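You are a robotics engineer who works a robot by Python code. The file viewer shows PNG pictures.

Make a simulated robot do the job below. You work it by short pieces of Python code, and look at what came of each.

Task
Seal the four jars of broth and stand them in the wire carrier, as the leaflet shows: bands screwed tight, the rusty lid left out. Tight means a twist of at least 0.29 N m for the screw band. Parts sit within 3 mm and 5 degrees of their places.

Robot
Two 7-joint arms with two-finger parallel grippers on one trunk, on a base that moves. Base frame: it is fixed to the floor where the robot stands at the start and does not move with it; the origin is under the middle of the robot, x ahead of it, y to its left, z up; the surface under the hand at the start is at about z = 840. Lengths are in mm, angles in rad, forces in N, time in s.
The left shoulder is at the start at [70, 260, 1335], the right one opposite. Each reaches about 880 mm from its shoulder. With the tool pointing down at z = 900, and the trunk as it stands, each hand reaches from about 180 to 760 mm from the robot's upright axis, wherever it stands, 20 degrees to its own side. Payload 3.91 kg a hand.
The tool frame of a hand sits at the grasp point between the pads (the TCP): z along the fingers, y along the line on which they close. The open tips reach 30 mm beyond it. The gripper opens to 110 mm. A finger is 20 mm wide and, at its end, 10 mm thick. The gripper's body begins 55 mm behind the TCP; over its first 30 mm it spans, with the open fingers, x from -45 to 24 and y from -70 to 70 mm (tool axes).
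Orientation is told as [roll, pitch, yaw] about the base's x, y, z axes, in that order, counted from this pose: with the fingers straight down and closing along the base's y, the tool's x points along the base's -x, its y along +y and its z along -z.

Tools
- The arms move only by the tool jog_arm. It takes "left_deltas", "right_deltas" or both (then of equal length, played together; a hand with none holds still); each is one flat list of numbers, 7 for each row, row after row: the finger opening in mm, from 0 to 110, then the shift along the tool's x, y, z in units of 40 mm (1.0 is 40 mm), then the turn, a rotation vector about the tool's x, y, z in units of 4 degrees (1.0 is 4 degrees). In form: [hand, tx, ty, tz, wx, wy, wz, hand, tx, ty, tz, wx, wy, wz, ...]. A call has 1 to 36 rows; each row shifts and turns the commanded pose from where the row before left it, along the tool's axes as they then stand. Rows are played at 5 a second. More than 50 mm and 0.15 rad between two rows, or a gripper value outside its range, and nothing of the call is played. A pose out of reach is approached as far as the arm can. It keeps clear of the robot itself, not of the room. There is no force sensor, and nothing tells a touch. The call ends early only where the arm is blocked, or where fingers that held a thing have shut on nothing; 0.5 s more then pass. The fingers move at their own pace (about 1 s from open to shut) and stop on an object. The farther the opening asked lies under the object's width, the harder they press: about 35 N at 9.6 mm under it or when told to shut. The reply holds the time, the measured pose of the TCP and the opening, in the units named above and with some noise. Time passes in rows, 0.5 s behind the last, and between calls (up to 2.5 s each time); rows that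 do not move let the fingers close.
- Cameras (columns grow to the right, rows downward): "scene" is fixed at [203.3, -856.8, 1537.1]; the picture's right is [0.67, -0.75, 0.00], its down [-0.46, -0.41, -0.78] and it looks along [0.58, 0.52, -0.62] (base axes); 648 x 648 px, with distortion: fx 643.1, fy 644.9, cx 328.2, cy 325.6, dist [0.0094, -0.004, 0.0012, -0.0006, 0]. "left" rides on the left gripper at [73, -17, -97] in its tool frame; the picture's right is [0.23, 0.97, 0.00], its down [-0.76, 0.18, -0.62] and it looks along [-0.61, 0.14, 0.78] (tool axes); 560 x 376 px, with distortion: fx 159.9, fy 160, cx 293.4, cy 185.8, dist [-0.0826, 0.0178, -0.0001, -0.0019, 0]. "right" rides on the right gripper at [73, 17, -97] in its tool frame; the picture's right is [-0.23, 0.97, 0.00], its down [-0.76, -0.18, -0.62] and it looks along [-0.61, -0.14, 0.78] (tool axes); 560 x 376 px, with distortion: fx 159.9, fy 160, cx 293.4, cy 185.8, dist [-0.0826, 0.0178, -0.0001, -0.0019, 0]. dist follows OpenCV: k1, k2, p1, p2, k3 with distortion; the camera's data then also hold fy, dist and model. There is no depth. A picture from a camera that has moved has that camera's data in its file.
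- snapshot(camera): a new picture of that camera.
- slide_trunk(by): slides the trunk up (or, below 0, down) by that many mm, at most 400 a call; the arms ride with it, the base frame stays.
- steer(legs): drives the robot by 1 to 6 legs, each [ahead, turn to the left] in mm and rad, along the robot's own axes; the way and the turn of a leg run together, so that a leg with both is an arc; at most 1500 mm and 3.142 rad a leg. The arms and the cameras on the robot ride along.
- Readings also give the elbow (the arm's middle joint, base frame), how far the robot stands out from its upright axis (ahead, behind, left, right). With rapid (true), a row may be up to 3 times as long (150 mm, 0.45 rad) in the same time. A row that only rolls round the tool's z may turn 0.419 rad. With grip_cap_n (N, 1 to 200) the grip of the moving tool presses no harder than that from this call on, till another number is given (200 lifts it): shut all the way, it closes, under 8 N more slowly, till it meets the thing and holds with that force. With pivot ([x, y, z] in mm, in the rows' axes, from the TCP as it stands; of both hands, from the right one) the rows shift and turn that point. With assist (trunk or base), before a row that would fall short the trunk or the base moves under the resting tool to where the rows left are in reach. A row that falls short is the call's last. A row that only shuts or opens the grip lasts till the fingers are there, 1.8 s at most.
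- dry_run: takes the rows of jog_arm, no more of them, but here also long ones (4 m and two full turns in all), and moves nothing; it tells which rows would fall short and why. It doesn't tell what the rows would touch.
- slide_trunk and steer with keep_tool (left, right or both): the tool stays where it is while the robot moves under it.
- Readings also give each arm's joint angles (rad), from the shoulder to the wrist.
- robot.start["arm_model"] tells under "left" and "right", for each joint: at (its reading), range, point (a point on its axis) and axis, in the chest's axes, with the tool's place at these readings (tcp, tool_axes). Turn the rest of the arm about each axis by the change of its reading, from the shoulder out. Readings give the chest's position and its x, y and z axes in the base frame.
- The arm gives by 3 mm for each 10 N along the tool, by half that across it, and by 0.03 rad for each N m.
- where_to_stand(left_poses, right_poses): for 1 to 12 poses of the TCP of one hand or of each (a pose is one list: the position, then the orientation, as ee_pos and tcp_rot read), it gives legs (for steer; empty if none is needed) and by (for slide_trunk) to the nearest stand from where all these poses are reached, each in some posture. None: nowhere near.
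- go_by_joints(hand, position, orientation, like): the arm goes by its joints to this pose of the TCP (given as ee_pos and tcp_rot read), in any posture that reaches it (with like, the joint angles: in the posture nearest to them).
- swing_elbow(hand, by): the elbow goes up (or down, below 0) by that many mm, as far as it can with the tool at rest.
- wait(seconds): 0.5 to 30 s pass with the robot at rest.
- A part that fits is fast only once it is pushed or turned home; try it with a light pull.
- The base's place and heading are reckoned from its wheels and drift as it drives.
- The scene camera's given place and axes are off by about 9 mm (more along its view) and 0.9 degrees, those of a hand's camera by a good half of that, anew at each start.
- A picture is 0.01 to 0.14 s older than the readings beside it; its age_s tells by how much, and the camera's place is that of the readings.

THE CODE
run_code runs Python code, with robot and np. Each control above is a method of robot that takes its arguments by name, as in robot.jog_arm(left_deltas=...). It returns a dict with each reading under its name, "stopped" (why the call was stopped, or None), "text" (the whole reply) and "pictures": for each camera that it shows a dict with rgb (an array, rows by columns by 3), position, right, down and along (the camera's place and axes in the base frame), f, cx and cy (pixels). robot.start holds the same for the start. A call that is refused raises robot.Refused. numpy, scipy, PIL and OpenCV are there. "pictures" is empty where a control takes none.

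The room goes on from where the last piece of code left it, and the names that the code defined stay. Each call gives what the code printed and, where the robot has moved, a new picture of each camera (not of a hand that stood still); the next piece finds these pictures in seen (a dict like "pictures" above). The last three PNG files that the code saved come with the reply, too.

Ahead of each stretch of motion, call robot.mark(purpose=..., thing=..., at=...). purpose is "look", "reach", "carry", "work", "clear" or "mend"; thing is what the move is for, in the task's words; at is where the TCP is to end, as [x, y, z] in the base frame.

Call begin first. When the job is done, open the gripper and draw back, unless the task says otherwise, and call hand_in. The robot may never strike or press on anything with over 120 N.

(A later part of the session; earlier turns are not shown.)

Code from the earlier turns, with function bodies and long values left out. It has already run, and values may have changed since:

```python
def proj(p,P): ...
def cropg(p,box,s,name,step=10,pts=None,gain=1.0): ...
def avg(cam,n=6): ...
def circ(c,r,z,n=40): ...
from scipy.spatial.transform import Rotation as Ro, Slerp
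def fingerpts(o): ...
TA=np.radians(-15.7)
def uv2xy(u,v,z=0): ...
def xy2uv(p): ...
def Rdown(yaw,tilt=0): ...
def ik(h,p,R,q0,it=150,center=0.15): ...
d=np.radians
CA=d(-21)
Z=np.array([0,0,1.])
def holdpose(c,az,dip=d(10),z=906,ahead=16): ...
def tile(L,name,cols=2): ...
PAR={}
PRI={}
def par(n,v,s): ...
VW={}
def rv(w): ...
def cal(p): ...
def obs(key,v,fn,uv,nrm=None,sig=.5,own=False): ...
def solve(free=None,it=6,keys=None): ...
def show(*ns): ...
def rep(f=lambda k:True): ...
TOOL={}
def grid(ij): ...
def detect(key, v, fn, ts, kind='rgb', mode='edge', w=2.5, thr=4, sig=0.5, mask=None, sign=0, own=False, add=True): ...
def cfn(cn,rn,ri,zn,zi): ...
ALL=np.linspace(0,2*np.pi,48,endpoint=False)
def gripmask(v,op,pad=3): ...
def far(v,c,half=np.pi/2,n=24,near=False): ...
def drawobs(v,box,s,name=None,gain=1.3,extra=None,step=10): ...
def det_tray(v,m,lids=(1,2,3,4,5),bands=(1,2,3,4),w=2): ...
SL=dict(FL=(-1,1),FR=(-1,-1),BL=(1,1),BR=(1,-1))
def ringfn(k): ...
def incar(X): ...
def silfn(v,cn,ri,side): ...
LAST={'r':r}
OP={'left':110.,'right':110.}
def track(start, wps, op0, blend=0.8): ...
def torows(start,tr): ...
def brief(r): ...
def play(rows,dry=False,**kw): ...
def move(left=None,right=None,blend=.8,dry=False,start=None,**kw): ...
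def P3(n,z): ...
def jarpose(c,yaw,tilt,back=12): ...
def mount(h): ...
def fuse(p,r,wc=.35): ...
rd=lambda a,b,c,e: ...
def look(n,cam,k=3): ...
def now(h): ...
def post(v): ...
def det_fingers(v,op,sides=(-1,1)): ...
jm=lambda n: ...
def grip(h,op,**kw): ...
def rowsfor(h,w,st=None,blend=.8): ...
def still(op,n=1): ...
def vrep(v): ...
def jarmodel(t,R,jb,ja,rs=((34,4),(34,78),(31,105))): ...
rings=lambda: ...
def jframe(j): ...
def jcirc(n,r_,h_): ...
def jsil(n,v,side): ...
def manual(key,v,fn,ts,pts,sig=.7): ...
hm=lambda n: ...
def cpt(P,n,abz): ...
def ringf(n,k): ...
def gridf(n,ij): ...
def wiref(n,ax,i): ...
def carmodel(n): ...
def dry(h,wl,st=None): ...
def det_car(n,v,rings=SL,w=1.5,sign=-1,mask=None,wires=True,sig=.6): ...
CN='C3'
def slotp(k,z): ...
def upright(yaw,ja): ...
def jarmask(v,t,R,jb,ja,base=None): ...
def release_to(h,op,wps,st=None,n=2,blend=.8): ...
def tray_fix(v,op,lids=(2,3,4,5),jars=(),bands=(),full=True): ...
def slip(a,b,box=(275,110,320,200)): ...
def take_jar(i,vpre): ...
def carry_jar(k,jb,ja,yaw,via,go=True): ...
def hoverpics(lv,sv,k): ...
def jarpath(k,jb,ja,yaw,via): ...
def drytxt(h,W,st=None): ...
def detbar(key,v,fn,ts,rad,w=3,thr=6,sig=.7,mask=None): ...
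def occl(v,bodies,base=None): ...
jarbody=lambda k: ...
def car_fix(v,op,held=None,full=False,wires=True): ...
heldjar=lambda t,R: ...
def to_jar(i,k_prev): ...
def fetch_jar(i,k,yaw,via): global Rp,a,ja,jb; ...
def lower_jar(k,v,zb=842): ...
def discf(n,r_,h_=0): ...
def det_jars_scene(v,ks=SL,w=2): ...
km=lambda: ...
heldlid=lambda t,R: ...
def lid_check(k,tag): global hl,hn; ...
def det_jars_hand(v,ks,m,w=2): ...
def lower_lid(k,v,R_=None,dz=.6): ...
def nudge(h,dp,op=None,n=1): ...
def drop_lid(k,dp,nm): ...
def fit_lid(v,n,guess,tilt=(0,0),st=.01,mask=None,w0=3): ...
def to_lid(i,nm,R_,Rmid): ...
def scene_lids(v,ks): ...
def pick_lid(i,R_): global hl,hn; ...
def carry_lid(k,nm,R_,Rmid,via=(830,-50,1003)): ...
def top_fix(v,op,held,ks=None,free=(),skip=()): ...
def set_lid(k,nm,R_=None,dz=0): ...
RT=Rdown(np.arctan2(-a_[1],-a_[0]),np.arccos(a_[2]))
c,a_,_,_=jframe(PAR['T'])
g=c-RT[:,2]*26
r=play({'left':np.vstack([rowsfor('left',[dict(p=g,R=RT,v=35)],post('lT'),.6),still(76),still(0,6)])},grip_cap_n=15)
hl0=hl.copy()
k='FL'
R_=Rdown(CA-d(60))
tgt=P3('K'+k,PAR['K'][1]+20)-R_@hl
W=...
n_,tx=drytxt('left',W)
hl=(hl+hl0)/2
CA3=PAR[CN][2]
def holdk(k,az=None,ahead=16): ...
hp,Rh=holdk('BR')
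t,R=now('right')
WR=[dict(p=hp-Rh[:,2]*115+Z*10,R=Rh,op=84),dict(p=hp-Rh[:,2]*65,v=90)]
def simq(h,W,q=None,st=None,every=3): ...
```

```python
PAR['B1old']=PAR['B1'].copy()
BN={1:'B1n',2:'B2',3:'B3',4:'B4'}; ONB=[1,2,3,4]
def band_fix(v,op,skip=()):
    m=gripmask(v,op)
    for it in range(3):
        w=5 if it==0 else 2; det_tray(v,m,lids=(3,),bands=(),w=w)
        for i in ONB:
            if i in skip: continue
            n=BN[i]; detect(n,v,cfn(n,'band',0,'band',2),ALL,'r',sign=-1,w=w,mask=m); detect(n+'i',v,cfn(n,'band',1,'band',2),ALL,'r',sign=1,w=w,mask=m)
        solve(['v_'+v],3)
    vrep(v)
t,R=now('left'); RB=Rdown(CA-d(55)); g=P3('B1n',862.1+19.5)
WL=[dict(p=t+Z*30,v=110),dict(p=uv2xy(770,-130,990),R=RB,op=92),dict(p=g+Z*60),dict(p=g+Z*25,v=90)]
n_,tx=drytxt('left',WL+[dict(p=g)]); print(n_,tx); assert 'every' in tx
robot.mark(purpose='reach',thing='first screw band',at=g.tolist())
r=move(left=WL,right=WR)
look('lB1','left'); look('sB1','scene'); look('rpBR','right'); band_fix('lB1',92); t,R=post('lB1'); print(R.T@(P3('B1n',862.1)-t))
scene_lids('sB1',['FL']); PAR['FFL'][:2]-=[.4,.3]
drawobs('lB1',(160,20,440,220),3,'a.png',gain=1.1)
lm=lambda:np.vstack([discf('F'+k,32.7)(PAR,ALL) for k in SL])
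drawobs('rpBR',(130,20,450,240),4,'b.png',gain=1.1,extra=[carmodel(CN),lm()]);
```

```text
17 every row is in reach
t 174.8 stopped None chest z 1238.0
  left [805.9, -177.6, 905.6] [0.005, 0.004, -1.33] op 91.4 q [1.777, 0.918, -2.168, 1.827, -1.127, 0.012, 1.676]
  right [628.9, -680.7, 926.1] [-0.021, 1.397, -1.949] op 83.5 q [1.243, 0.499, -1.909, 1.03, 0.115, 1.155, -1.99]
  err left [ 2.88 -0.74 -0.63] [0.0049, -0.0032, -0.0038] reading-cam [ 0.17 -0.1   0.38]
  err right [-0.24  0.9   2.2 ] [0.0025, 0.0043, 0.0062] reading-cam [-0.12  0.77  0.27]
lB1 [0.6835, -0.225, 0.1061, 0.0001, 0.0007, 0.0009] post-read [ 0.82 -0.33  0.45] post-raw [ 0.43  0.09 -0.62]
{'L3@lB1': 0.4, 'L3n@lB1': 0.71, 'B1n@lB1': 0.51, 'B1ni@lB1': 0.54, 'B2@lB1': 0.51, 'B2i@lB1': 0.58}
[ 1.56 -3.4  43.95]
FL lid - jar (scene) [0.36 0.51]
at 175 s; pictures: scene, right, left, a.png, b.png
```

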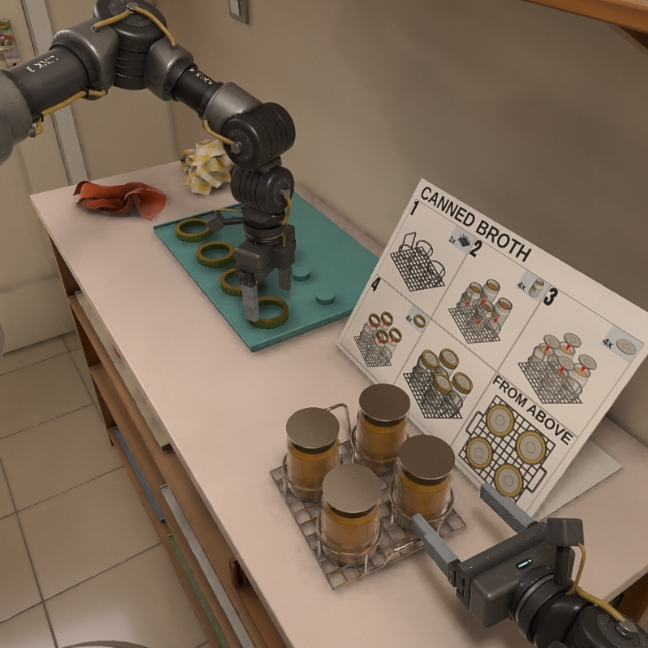

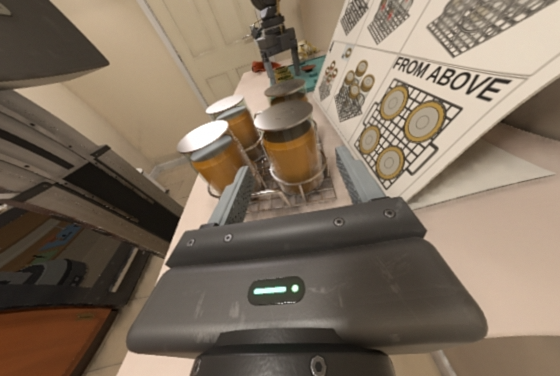

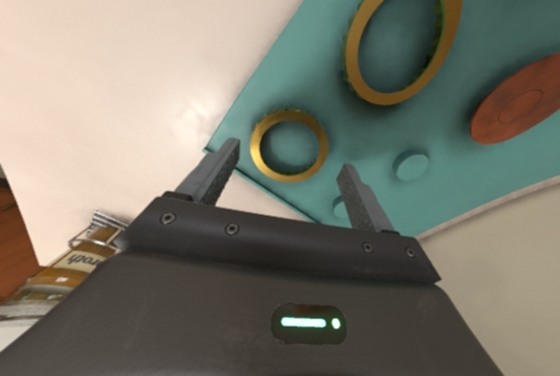

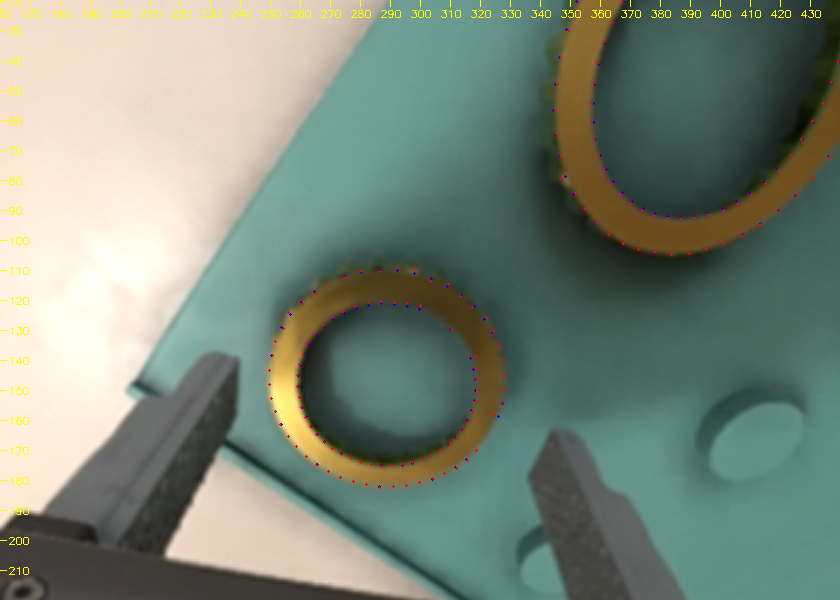

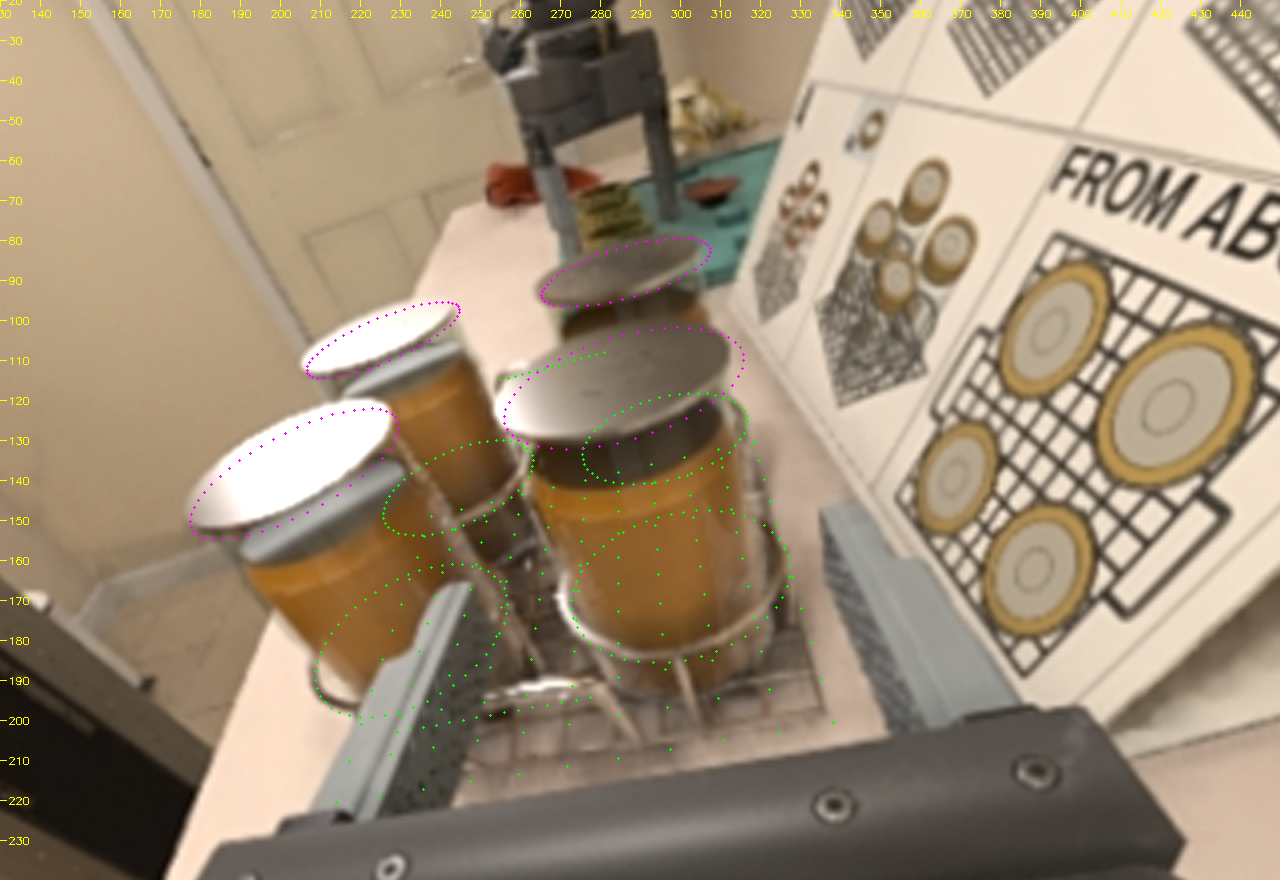

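```python
v='rpBR'; PRI['v_'+v][1][:]=[2,2,2,.003,.003,.003]
for n,uv in dict(fa_bl=(368.7,139.3),fa_br=(388.7,162),fa_tl=(392.7,102.7),fa_tr=(422.2,121.7)).items(): obs(n,v,lambda P,n=n:P[n],uv,sig=.4)
obs('gc',v,gridf(CN,[(5,-5)]),[(335.7,197.5)],sig=.6)
solve(['v_'+v]); top_fix(v,84,None); det_fingers(v,83.6); solve(['right','v_'+v,'v_r0','v_r1','v_r2','v_r6','scr','led']); top_fix(v,84,None); show('right')
t,R=post(v); print('jar in hand',R.T@(P3('KBR',910)-t))
drawobs(v,(130,60,450,240),4,'a.png',gain=1.1,extra=[carmodel(CN),lm()]);
t2,R2=VW[v]['read']
drawobs('sB1',(395,470,545,590),7,'b.png',extra=[fingerpts(83.6)@R.T+t,fingerpts(83.6)@R2.T+t2]);
```

```text
rpBR [0.7459, -4.3806, -1.7919, -0.0003, -0.0014, -0.0009] post-read [ 0.15 -4.39 -1.63] post-raw [ 2.44 -4.49 -2.11]
{'fa_bl@rpBR': 0.15, 'fa_br@rpBR': 0.32, 'fa_tl@rpBR': 0.3, 'fa_tr@rpBR': 0.13, 'gc@rpBR': 0.16, 'ringFR@rpBR': 0.59, 'ringBR@rpBR': 0.39, 'FBR@rpBR': 0.57, 'FFR@rpBR': 0.32, 'FBL@rpBR': 0.54, 'FFL@rpBR': 0.42}
rpBR [0.6922, -4.3451, -1.7992, -0.0001, -0.001, -0.0008] post-read [ 0.06 -4.33 -1.63] post-raw [ 2.35 -4.44 -2.11]
{'fa_bl@rpBR': 0.15, 'fa_br@rpBR': 0.32, 'fa_tl@rpBR': 0.3, 'fa_tr@rpBR': 0.12, 'gc@rpBR': 0.15, 'ringFR@rpBR': 0.59, 'ringBR@rpBR': 0.39, 'FBR@rpBR': 0.58, 'FFR@rpBR': 0.32, 'FBL@rpBR': 0.54, 'FFL@rpBR': 0.42, 'fga-1@rpBR': 0.59, 'fgb-1@rpBR': 0.5, 'fgc-1@rpBR': 0.2, 'fga1@rpBR': 0.44, 'fgb1@rpBR': 0.23, 'fgc1@rpBR': 0.06}
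right [-0.0275, 1.128, -7.6956, 0.0091, 0.0033, 0.0039] +- [0.15, 0.135, 0.115, 0.001, 0.001, 0.001]
jar in hand [-0.1  -2.22 83.29]
at 175 s; pictures: a.png, b.png
```

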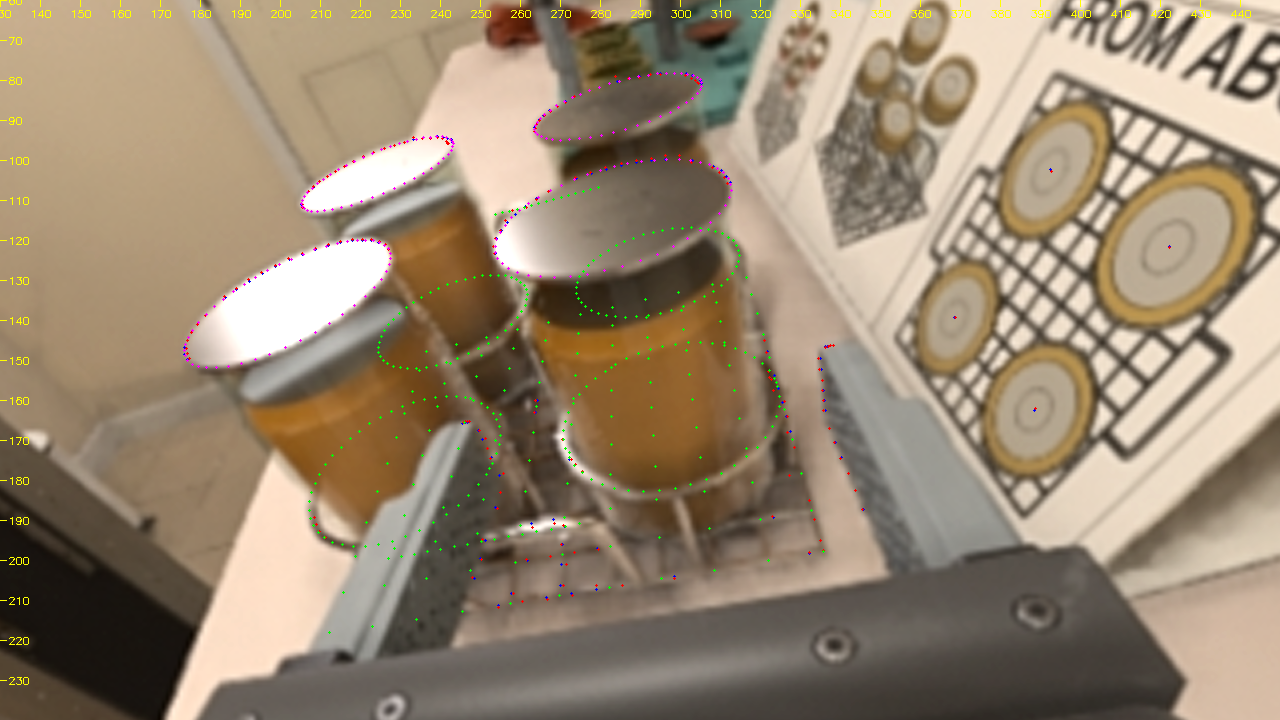

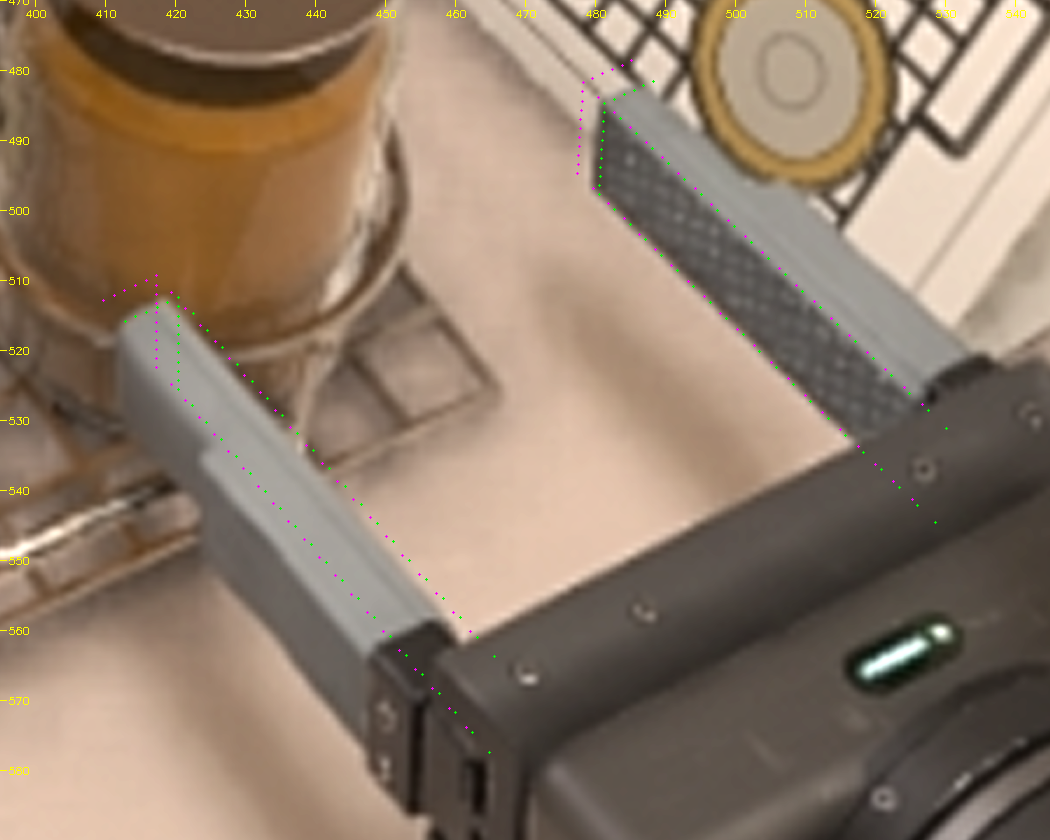

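```python
def holdk(k,az=None,ahead=16): return holdpose((slotp(k,0)+P3('K'+k,0))/2,CA3+(d(90) if k[1]=='R' else -d(90)) if az is None else az,d(10),910,ahead)
hp,Rh=holdk('BR')
r=move(left=[dict(p=g,R=RB,v=30)],right=[dict(p=hp,R=Rh,v=70)],start={'left':post('lB1'),'right':post('rpBR')},blend=.6)
def rlook(n,prev,op,held=None,skip=()):
    look(n,VW[prev]['cam']); PAR['v_'+n][:3]=PAR['v_'+prev][:3]; PRI['v_'+n][0][:3]=PAR['v_'+prev][:3]; PRI['v_'+n][1][:]=[1.5,1.5,1.5,.003,.003,.003]; top_fix(n,op,held,skip=skip)
rlook('rqBR','rpBR',84); t,R=post('rqBR'); print('jar in hand',R.T@(P3('KBR',910)-t))
look('lB1d','left'); band_fix('lB1d',92); t,R=post('lB1d'); print('band in hand',R.T@(P3('B1n',862.1)-t))
drawobs('rqBR',(130,30,450,240),3.5,'a.png',gain=1.1,extra=[carmodel(CN),lm()]);
```

```text
t 176.8 stopped None chest z 1236.3
  left [802.3, -177.2, 881.6] [-0.005, 0.0, -1.33] op 91.4 q [1.686, 0.932, -2.105, 1.805, -1.126, -0.028, 1.648]
  right [649.4, -619.2, 914.5] [0.025, 1.396, -1.913] op 83.5 q [1.23, 0.428, -1.915, 1.107, 0.12, 0.997, -1.997]
  err left [-0.97  0.01  0.14] [-0.0018, 0.0032, -0.0039] reading-cam [-0.22  0.06  0.14]
  err right [-1.48  3.34  1.69] [-0.0027, -0.0023, -0.0026] reading-cam [-0.04  0.52 -0.44]
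rqBR [1.1588, -4.7709, -0.755, -0.0006, 0.0001, -0.0001] post-read [ 0.82 -4.23 -0.84] post-raw [ 1.77 -5.94 -0.75]
{'ringBR@rqBR': 0.86, 'FBR@rqBR': 0.19, 'FFR@rqBR': 0.35, 'FBL@rqBR': 0.5, 'FFL@rqBR': 0.14}
jar in hand [-0.63 -0.74 17.25]
lB1d [0.774, 0.1472, 0.4186, 0.0008, -0.0016, 0.0016] post-read [0.92 0.48 0.56] post-raw [ 1.24 -0.1   0.15]
{'L3@lB1d': 0.42, 'L3n@lB1d': 1.05, 'B1n@lB1d': 0.5, 'B1ni@lB1d': 0.57, 'B2@lB1d': 0.56, 'B2i@lB1d': 0.89}
band in hand [-0.25 -0.1  20.06]
at 177 s; pictures: scene, right, left, a.png
```

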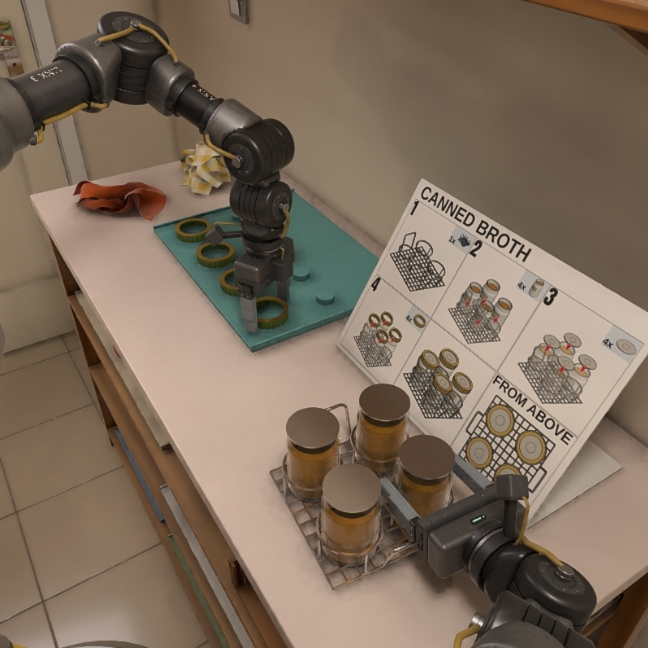

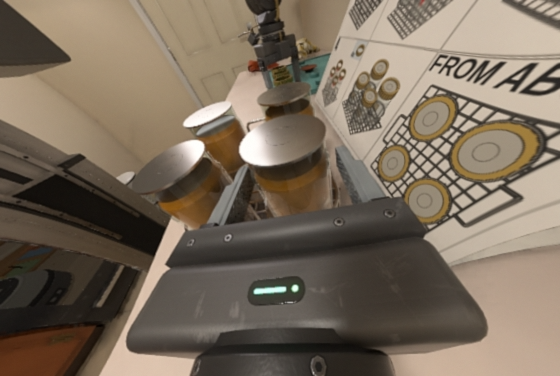

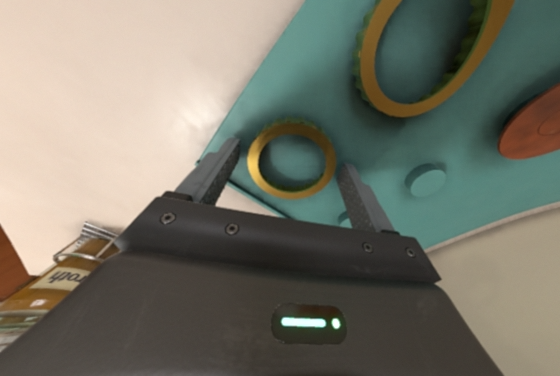

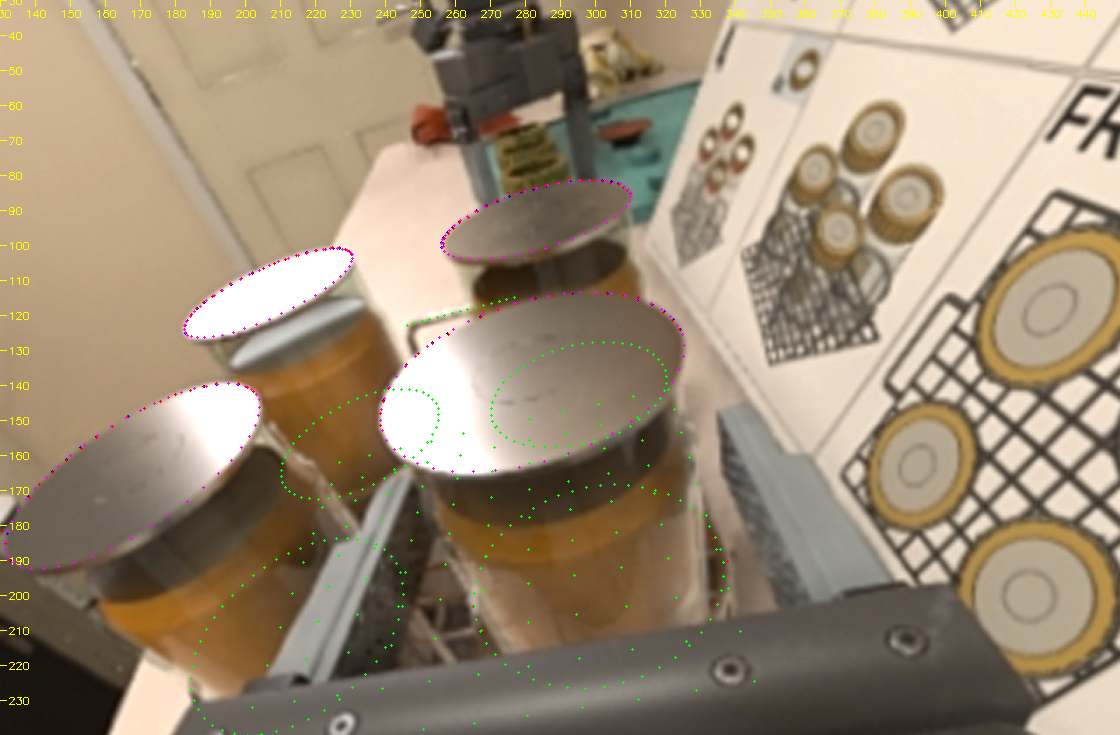

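```python
r=play({'left':still(0,6),'right':still(0,6)},grip_cap_n=15)
r=play({'right':still(0,2)},grip_cap_n=200)
def fit_band(v,n,guess,tilt=(0,0),st=.01,mask=None,w0=3,sz=1,solve_=True):
    if guess is not None: par(n,np.r_[guess,tilt],[3,3,sz,st,st])
    for it in range(3):
        w=w0 if it==0 else 1.5
        detect(n,v,discf(n,37.),far(v,PAR[n],1.6,32),w=w,mask=mask,sig=.6); detect(n+'i',v,discf(n,PAR['bi'][0]),far(v,PAR[n],1.6,32,near=True),w=w,mask=mask); detect(n+'j',v,discf(n,PAR['bi'][0]),far(v,PAR[n],1.4),w=w,mask=mask,sig=1.5)
        solve([n],3)
    c,a_,_,_=jframe(PAR[n]); rep(lambda k:k[1]==v and k[0].startswith(n))
    if VW[v]['cam']=='scene': return c,a_
    t,R=post(v); print(n,'in hand',R.T@(c-t),'normal',(R.T@a_).round(3).tolist()); return R.T@(c-t),R.T@a_
par('bi',[27.8],1)
look('lB1g','left'); band_fix('lB1g',74,skip=(1,)); hl,hn=fit_band('lB1g','G1',P3('B1n',862.1),mask=gripmask('lB1g',75,1))
def relid(k,sv,hv=None):
    # lid and jar may have shifted under the holding hand
    old=PAR['F'+k][:2].copy(); n='N'+k; par(n,PAR['F'+k],[3,3,.05,.002,.002])
    for it in range(3):
        if hv: detect(n,hv,discf(n,32.7),far(hv,PAR[n],1.8,32),w=2,thr=5)
        if sv: detect(n,sv,discf(n,32.7),far(sv,PAR[n],1.75,30),w=2,thr=5,sig=.8)
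        solve([n],2)
    print('lid shift',PAR[n][:2]-old); return PAR[n][:2].copy()
rlook('rhBR','rqBR',68,skip=('BR',)); look('shBR2','scene'); LC={}; LC['BR']=relid('BR','shBR2','rhBR')
t,R=post('rhBR'); print('lid in right hand',R.T@(np.r_[LC['BR'],948.7]-t))
tile([drawobs('lB1g',(225,100,365,215),6,None,gain=1.4),drawobs('rhBR',(215,100,355,215),6,None,gain=1.1)],'a.png')
```

```text
t 179.4 stopped None chest z 1236.3
  left [802.4, -175.4, 881.8] [0.0, -0.008, -1.329] op 72.1 q [1.686, 0.939, -2.103, 1.812, -1.121, -0.037, 1.646]
  right [649.2, -617.5, 914.5] [0.017, 1.397, -1.915] op 67.1 q [1.229, 0.428, -1.915, 1.107, 0.12, 0.997, -1.997]
t 180.1 stopped None chest z 1236.3
  left [802.3, -175.4, 881.8] [0.0, -0.008, -1.329] op 72.1 q [1.686, 0.939, -2.103, 1.812, -1.121, -0.037, 1.646]
  right [649.2, -617.5, 914.5] [0.017, 1.397, -1.915] op 66.8 q [1.229, 0.426, -1.915, 1.107, 0.119, 0.997, -1.997]
code15:41: RuntimeWarning: invalid value encountered in cast
  return lambda uv: m[np.clip(uv[:,1].round().astype(int),0,m.shape[0]-1),np.clip(uv[:,0].round().astype(int),0,m.shape[1]-1)]==0
lB1g [0.8802, 0.4403, 0.1191, -0.0004, -0.0014, -0.0007] post-read [ 0.55 -0.07  0.13] post-raw [1.74 1.22 0.31]
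{'L3@lB1g': 0.32, 'L3n@lB1g': 1.11, 'B2@lB1g': 0.71, 'B2i@lB1g': 0.74}
{'G1@lB1g': 0.18, 'G1i@lB1g': 0.33, 'G1j@lB1g': 0.3}
G1 in hand [ 0.45  0.13 18.54] normal [-0.013, 0.006, -1.0]
rhBR [1.3661, -5.0982, -0.7324, -0.0002, -0.0006, 0.0001] post-read [ 1.6  -4.94 -1.45] post-raw [ 1.09 -5.45  0.57]
{'FFR@rhBR': 0.49, 'FBL@rhBR': 0.35, 'FFL@rhBR': 0.18, 'ringBR@rhBR': 0.32}
lid shift [0.34 0.13]
lid in right hand [37.95 -0.03  9.82]
at 180 s; pictures: scene, right, left, a.png
```

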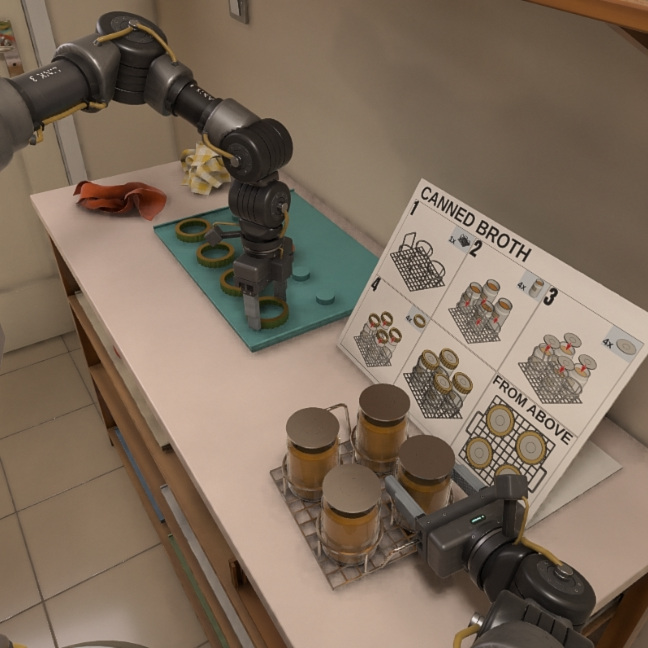

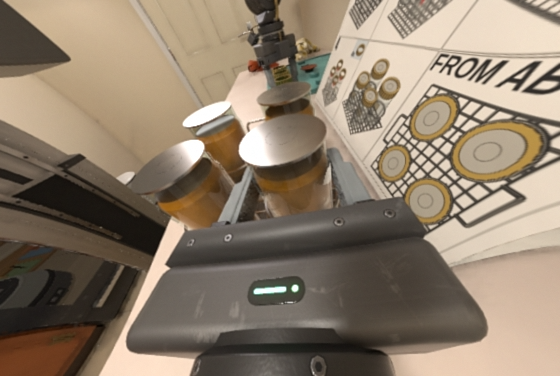

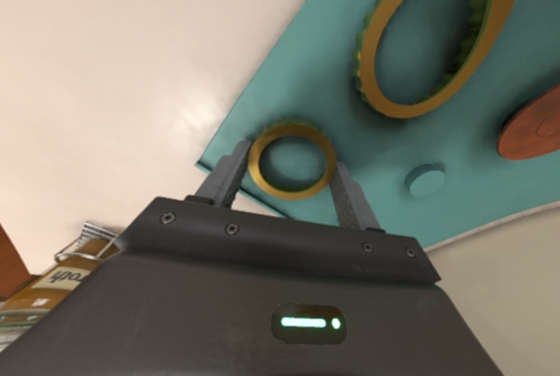

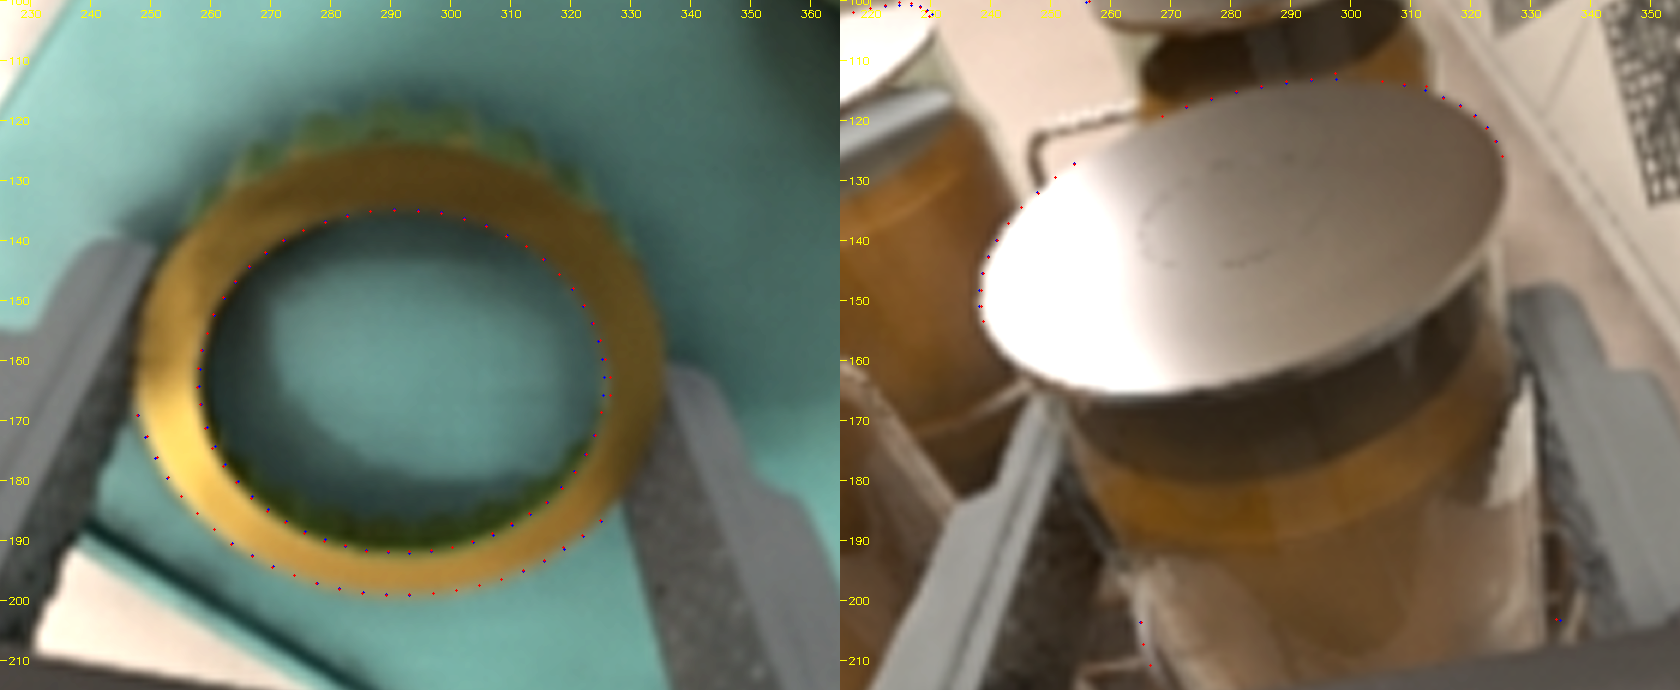

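```python
import warnings; warnings.filterwarnings('ignore')
ONB.remove(1); PAR['FBR'][:2]=LC['BR']
heldband=lambda t,R:np.vstack([circ(hl,40,hl[2]),circ(hl,40,hl[2]+15)])@R.T+t
def bandm(c,a=(0,0,1)): return jarmodel(np.array(c),np.eye(3),np.zeros(3),np.array(a,float),((37,0),(27.8,0),(37,-14.5)))
def carry_band(k,nm,R_,Rmid,via=(830,-80,1008)):
    t,R=now('left'); tgt=P3('F'+k,970)-R_@hl
    W=[dict(p=t+Z*30,v=110),dict(p=uv2xy(*via),R=Rmid),dict(p=tgt+Z*20+uv2xy(0,20),R=R_),dict(p=tgt,v=70)]
    n_,tx=drytxt('left',W+[dict(p=tgt-Z*20)]); print(n_,tx); assert 'every' in tx
    robot.mark(purpose='carry',thing=nm,at=(tgt-Z*17).tolist()); move(left=W)
def band_check(k,tag,other=None,h='left',sz=1):
    lv,sv=f'{h[0]}b{tag}'+k,f'sb{tag}'+k; look(lv,h); look(sv,'scene'); top_fix(lv,74,heldband,skip=(k,)); t,R=post(lv); a_=R@hn; n=f'G{tag}'+k
    o=fit_band(lv,n,t+R@hl,a_[:2]/a_[2],mask=gripmask(lv,75,1),w0=2,sz=sz)
    print('band top - lid top',PAR[n][:3]-PAR['F'+k][:3],'tilt',PAR[n][3:].round(3).tolist())
    c=proj(cal(sv),slotp(k,950))[0].astype(int); ex=[lm(),bandm(*jframe(PAR[n])[:2])]
    L=[drawobs(lv,(225,95,365,215),5,None,gain=1.2,extra=ex[:1]),drawobs(sv,(c[0]-50,c[1]-46,c[0]+50,c[1]+40),7,None,extra=ex)]
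    if other:
        p=dict(cal(other)); p['rgb']=avg(VW[other]['cam'],3)['rgb']; L.append(cropg(p,(215,70,355,190),5,None,gain=1.3,pts=[np.zeros((0,2))]*2+[proj(p,e) for e in ex])); L.append(cropg(p,(215,100,355,220),5,None,gain=1.5))
    tile(L,'a.png'); return o
hl=np.array([.1,0,19.3]); hn=np.array([0,0,-1.])
RS=Rdown(-.85); carry_band('BR','first screw band',RS,Rdown(-1.15))
band_check('BR','h','rhBR')
```

```text
19 every row is in reach
t 184.3 stopped None chest z 1240.3
  left [658.7, -610.0, 987.9] [0.0, 0.002, -0.847] op 72.1 q [1.773, -0.236, -2.012, 0.986, -1.262, 0.433, 2.527]
  right [649.2, -617.7, 914.5] [0.017, 1.397, -1.915] op 66.8 q [1.225, 0.424, -1.915, 1.1, 0.12, 1.0, -1.998]
  err left [ 2.02 -2.65 -1.22] [0.0016, 0.0, 0.0028] reading-cam [-0.19  0.01  0.18]
lbhBR [-0.3091, -0.7334, 0.0052, -0.0002, 0.0003, -0.0014] post-read [-0.53 -0.7   0.17] post-raw [-0.14 -1.08 -0.33]
{'ringFL@lbhBR': 0.97, 'ringFR@lbhBR': 0.43, 'ringBL@lbhBR': 0.57, 'ringBR@lbhBR': 0.41, 'FFR@lbhBR': 0.46, 'FBL@lbhBR': 0.39}
{'GhBR@lbhBR': 0.28, 'GhBRi@lbhBR': 0.43, 'GhBRj@lbhBR': 0.48}
GhBR in hand [ 0.12 -0.06 19.13] normal [-0.011, 0.005, -1.0]
band top - lid top [ 1.56 -3.48 19.6 ] tilt [0.012, -0.006]
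at 184 s; pictures: scene, left, a.png
```

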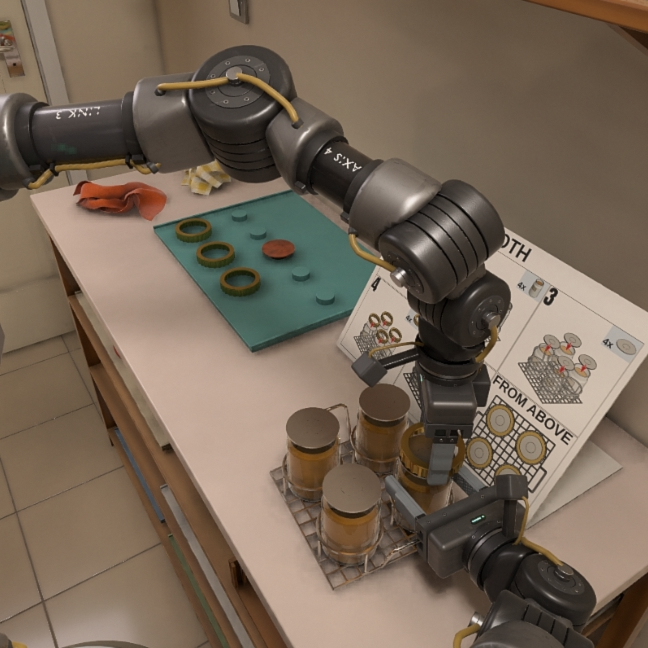

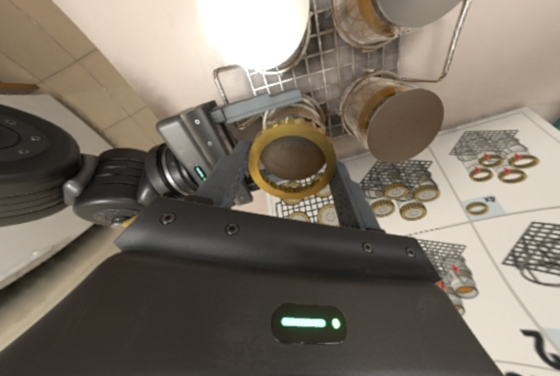

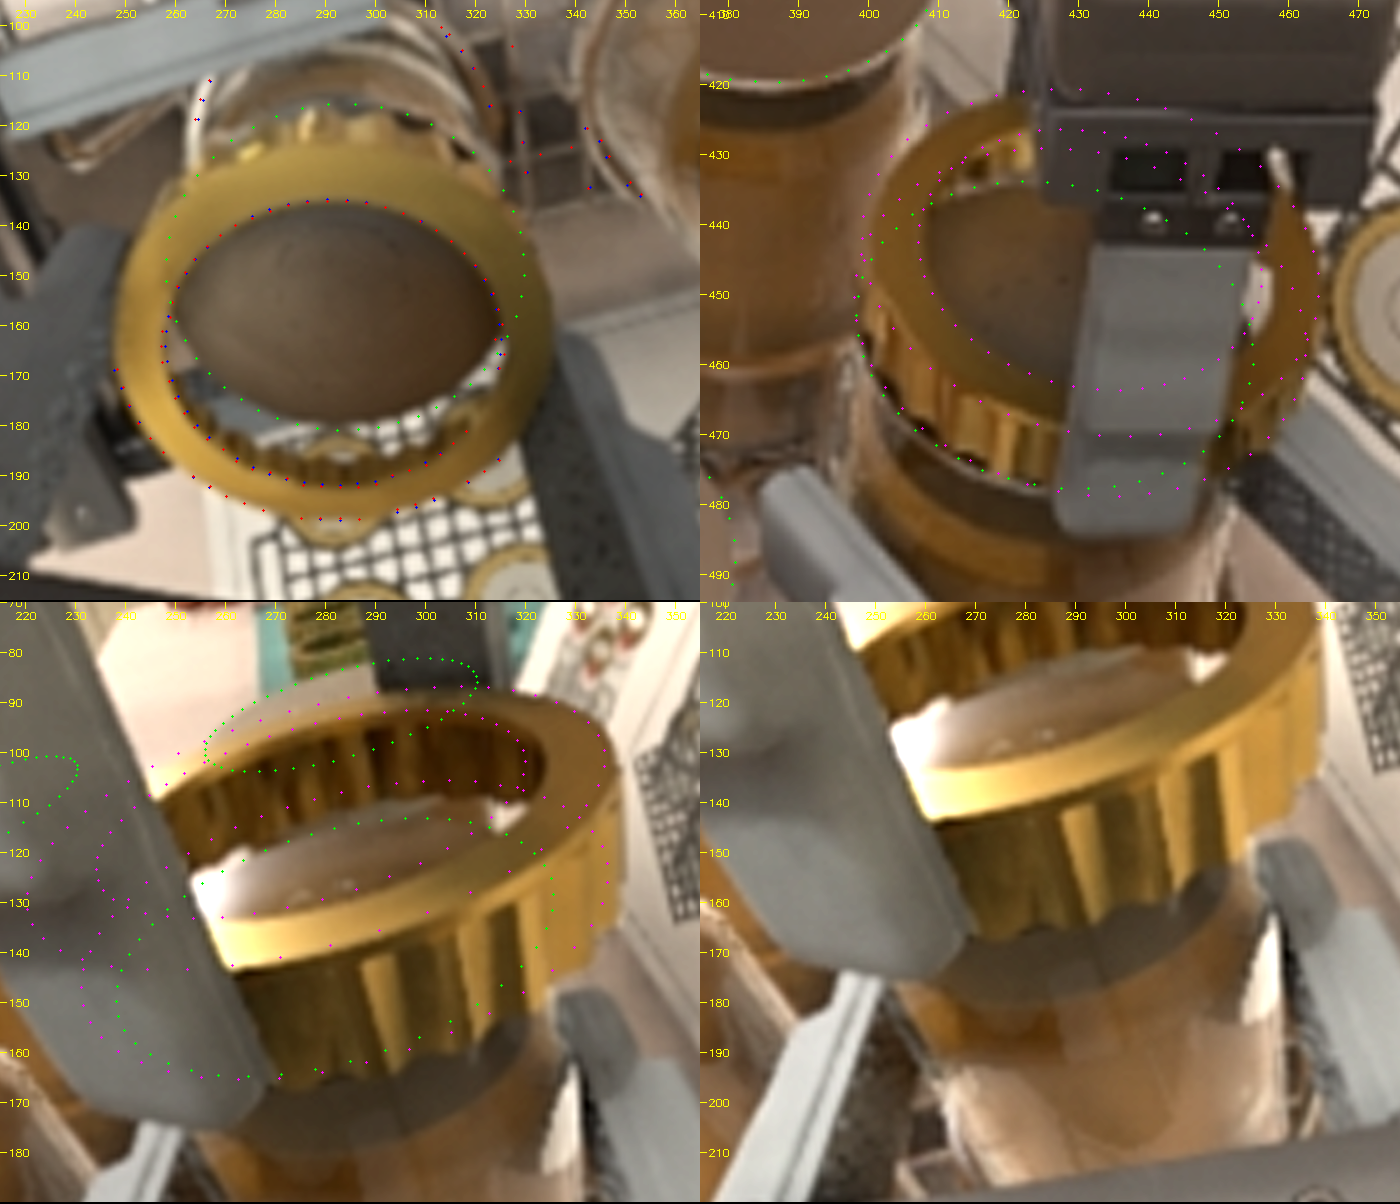

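```python
def again(n,prev):
    p=dict(VW[prev]); [p.pop(k) for k in list(p) if k.startswith('_')]; q=avg(p['cam'],3); p['rgb']=q['rgb']; p['rgbf']=q['rgbf']; p['id']=n; VW[n]=p; TOOL[n]=TOOL[prev]
    par('v_'+n,PAR['v_'+prev],[.2,.2,.2,.0005,.0005,.0005]); return p
def inside(v,X):
    f=occl(v,[X]); return lambda uv:~f(uv)
def handbody(v,op):
    t,R=post(v); L=[]
    for s in(-1,1): L.append(np.array([[x,s*(op/2+y),z] for x in(-13,13) for y in(-2,17) for z in np.linspace(-60,32,8)])@R.T+t)
    L.append(np.array([[x,y,z] for x in(-45,26) for y in(-62,62) for z in(-53,-110)])@R.T+t); return L
def band_joint(k,tag,other,h='left'):
    lv,sv,n=f'{h[0]}b{tag}'+k,f'sb{tag}'+k,f'G{tag}'+k; ov=None
    if other: ov=f'ob{tag}'+k; again(ov,other)
    for it in range(4):
        w=[4.5,3,2,1.5][it]; hb_=handbody(lv,73)
        if ov:
            m=occl(ov,hb_[:2]); detect(n,ov,discf(n,37),far(ov,PAR[n],1.3),w=w,mask=m); detect(n+'i',ov,discf(n,27.8),ALL,w=w,mask=m)
        m=occl(sv,hb_); detect(n,sv,discf(n,37),far(sv,PAR[n],1.5),w=1.5,mask=m,sig=.8); detect(n+'i',sv,discf(n,27.8),ALL,w=1.5,mask=m,sig=.8,thr=3)
        detect('F'+k,lv,discf('F'+k,32.7),far(lv,PAR['F'+k],1.2),w=min(w,2.5),mask=inside(lv,discf(n,26)(PAR,ALL)),sig=.3)
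        solve([n,'v_'+lv],3)
    rep(lambda q:q[1] in(lv,sv,ov) and q[0][0] in 'FG'); t,R=post(lv); c,a_,_,_=jframe(PAR[n])
    print('band top - lid top',c-PAR['F'+k][:3],'tilt',PAR[n][3:].round(3).tolist(),'in hand',R.T@(c-t),'v',PAR['v_'+lv][:3])
    cc=proj(cal(sv),slotp(k,950))[0].astype(int); ex=[lm(),bandm(c,a_)]
    L=[drawobs(lv,(225,95,365,215),4,None,gain=1.2,extra=ex[:1]),drawobs(sv,(cc[0]-50,cc[1]-46,cc[0]+50,cc[1]+40),5.6,None,extra=ex)]
    if ov: L.append(drawobs(ov,(215,70,355,190),4,None,extra=ex))
    tile(L,'a.png',3); return R.T@(c-t),R.T@a_
o=band_joint('BR','h','rhBR')
```

```text
{'FFR@lbhBR': 0.81, 'FBL@lbhBR': 0.48, 'GhBR@lbhBR': 0.27, 'GhBRi@lbhBR': 0.62, 'GhBRj@lbhBR': 0.59, 'GhBRi@obhBR': 0.68, 'GhBR@sbhBR': 0.62, 'GhBRi@sbhBR': 0.6, 'FBR@lbhBR': 0.29, 'GhBR@obhBR': 0.22}
band top - lid top [ 3.11 -4.04 18.81] tilt [0.005, -0.011] in hand [-0.6  -0.12 20.2 ] v [ 1.14 -0.89  0.51]
at 184 s; pictures: a.png
```

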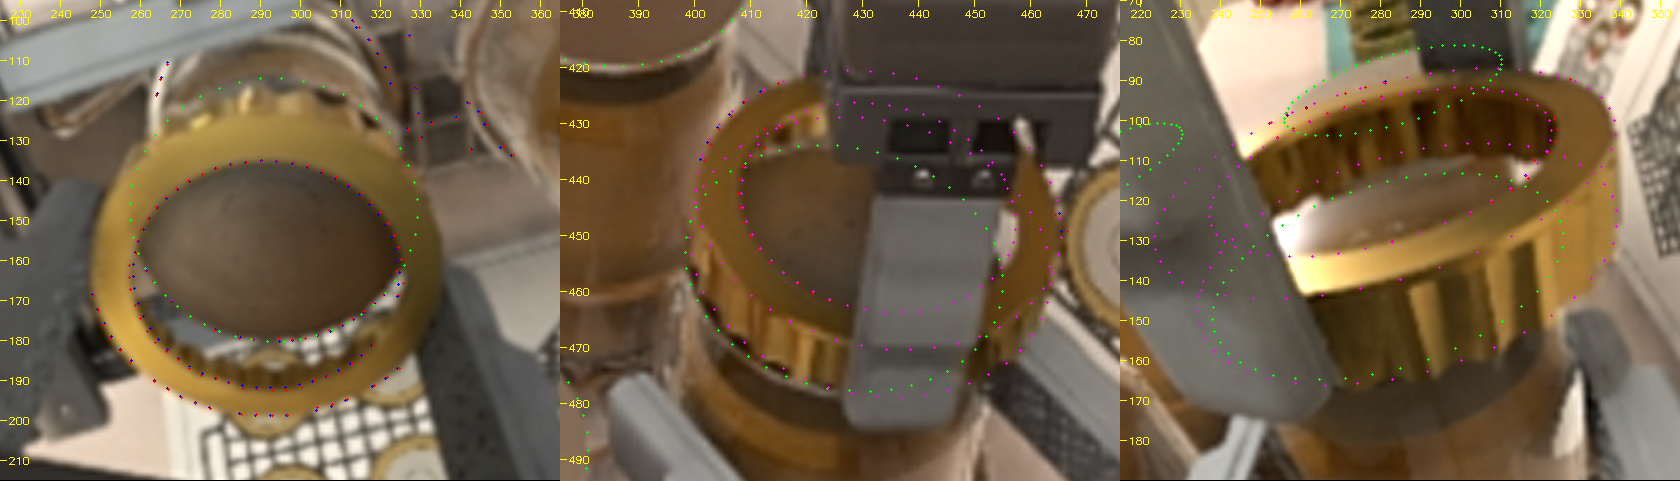

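```python
hl,hn=o
def fine(h,dp,dR=None,v=15,blend=.4):
    t,R=now(h); return move(**{h:[dict(p=t+np.array(dp,float),R=R if dR is None else dR@R,v=v)]},blend=blend)
def level(n): return rv(np.array([PAR[n][4],-PAR[n][3],0])*.6)
e=PAR['GhBR'][:3]-PAR['FBR'][:3]
fine('left',[-e[0],-e[1],-2],level('GhBR'))
band_check('BR','i'); o=band_joint('BR','i','rhBR')
```

```text
t 185.4 stopped None chest z 1240.3
  left [655.7, -604.2, 986.4] [0.0, 0.002, -0.847] op 72.1 q [1.772, -0.218, -1.997, 1.026, -1.264, 0.41, 2.55]
  right [649.2, -617.7, 914.5] [0.017, 1.397, -1.915] op 66.8 q [1.225, 0.424, -1.915, 1.098, 0.12, 1.0, -1.998]
  err left [-0.07  0.83  0.51] [0.0071, 0.0044, 0.0002] reading-cam [0.38 0.77 0.19]
lbiBR [-0.0605, -1.049, -0.4767, -0.0011, 0.0, -0.0015] post-read [-0.45 -2.03 -0.25] post-raw [ 0.47  0.23 -0.78]
{'ringFL@lbiBR': 0.75, 'ringFR@lbiBR': 0.58, 'ringBL@lbiBR': 0.68, 'ringBR@lbiBR': 0.51, 'FFR@lbiBR': 0.47, 'FBL@lbiBR': 0.58}
{'GiBR@lbiBR': 0.35, 'GiBRi@lbiBR': 0.3, 'GiBRj@lbiBR': 0.36}
GiBR in hand [ 0.1  -0.11 19.  ] normal [-0.011, 0.002, -1.0]
band top - lid top [-1.4   0.93 17.82] tilt [0.01, -0.007]
{'FFR@lbiBR': 0.82, 'FBL@lbiBR': 0.63, 'GiBR@lbiBR': 0.45, 'GiBRi@lbiBR': 0.48, 'GiBRj@lbiBR': 0.47, 'GiBRi@obiBR': 0.42, 'GiBR@sbiBR': 0.87, 'GiBRi@sbiBR': 0.62, 'FBR@lbiBR': 0.57, 'GiBR@obiBR': 0.13}
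band top - lid top [ 0.08  0.58 17.13] tilt [0.002, -0.012] in hand [-0.49 -0.17 20.01] v [ 1.33 -1.    0.01]
at 185 s; pictures: scene, left, a.png
```

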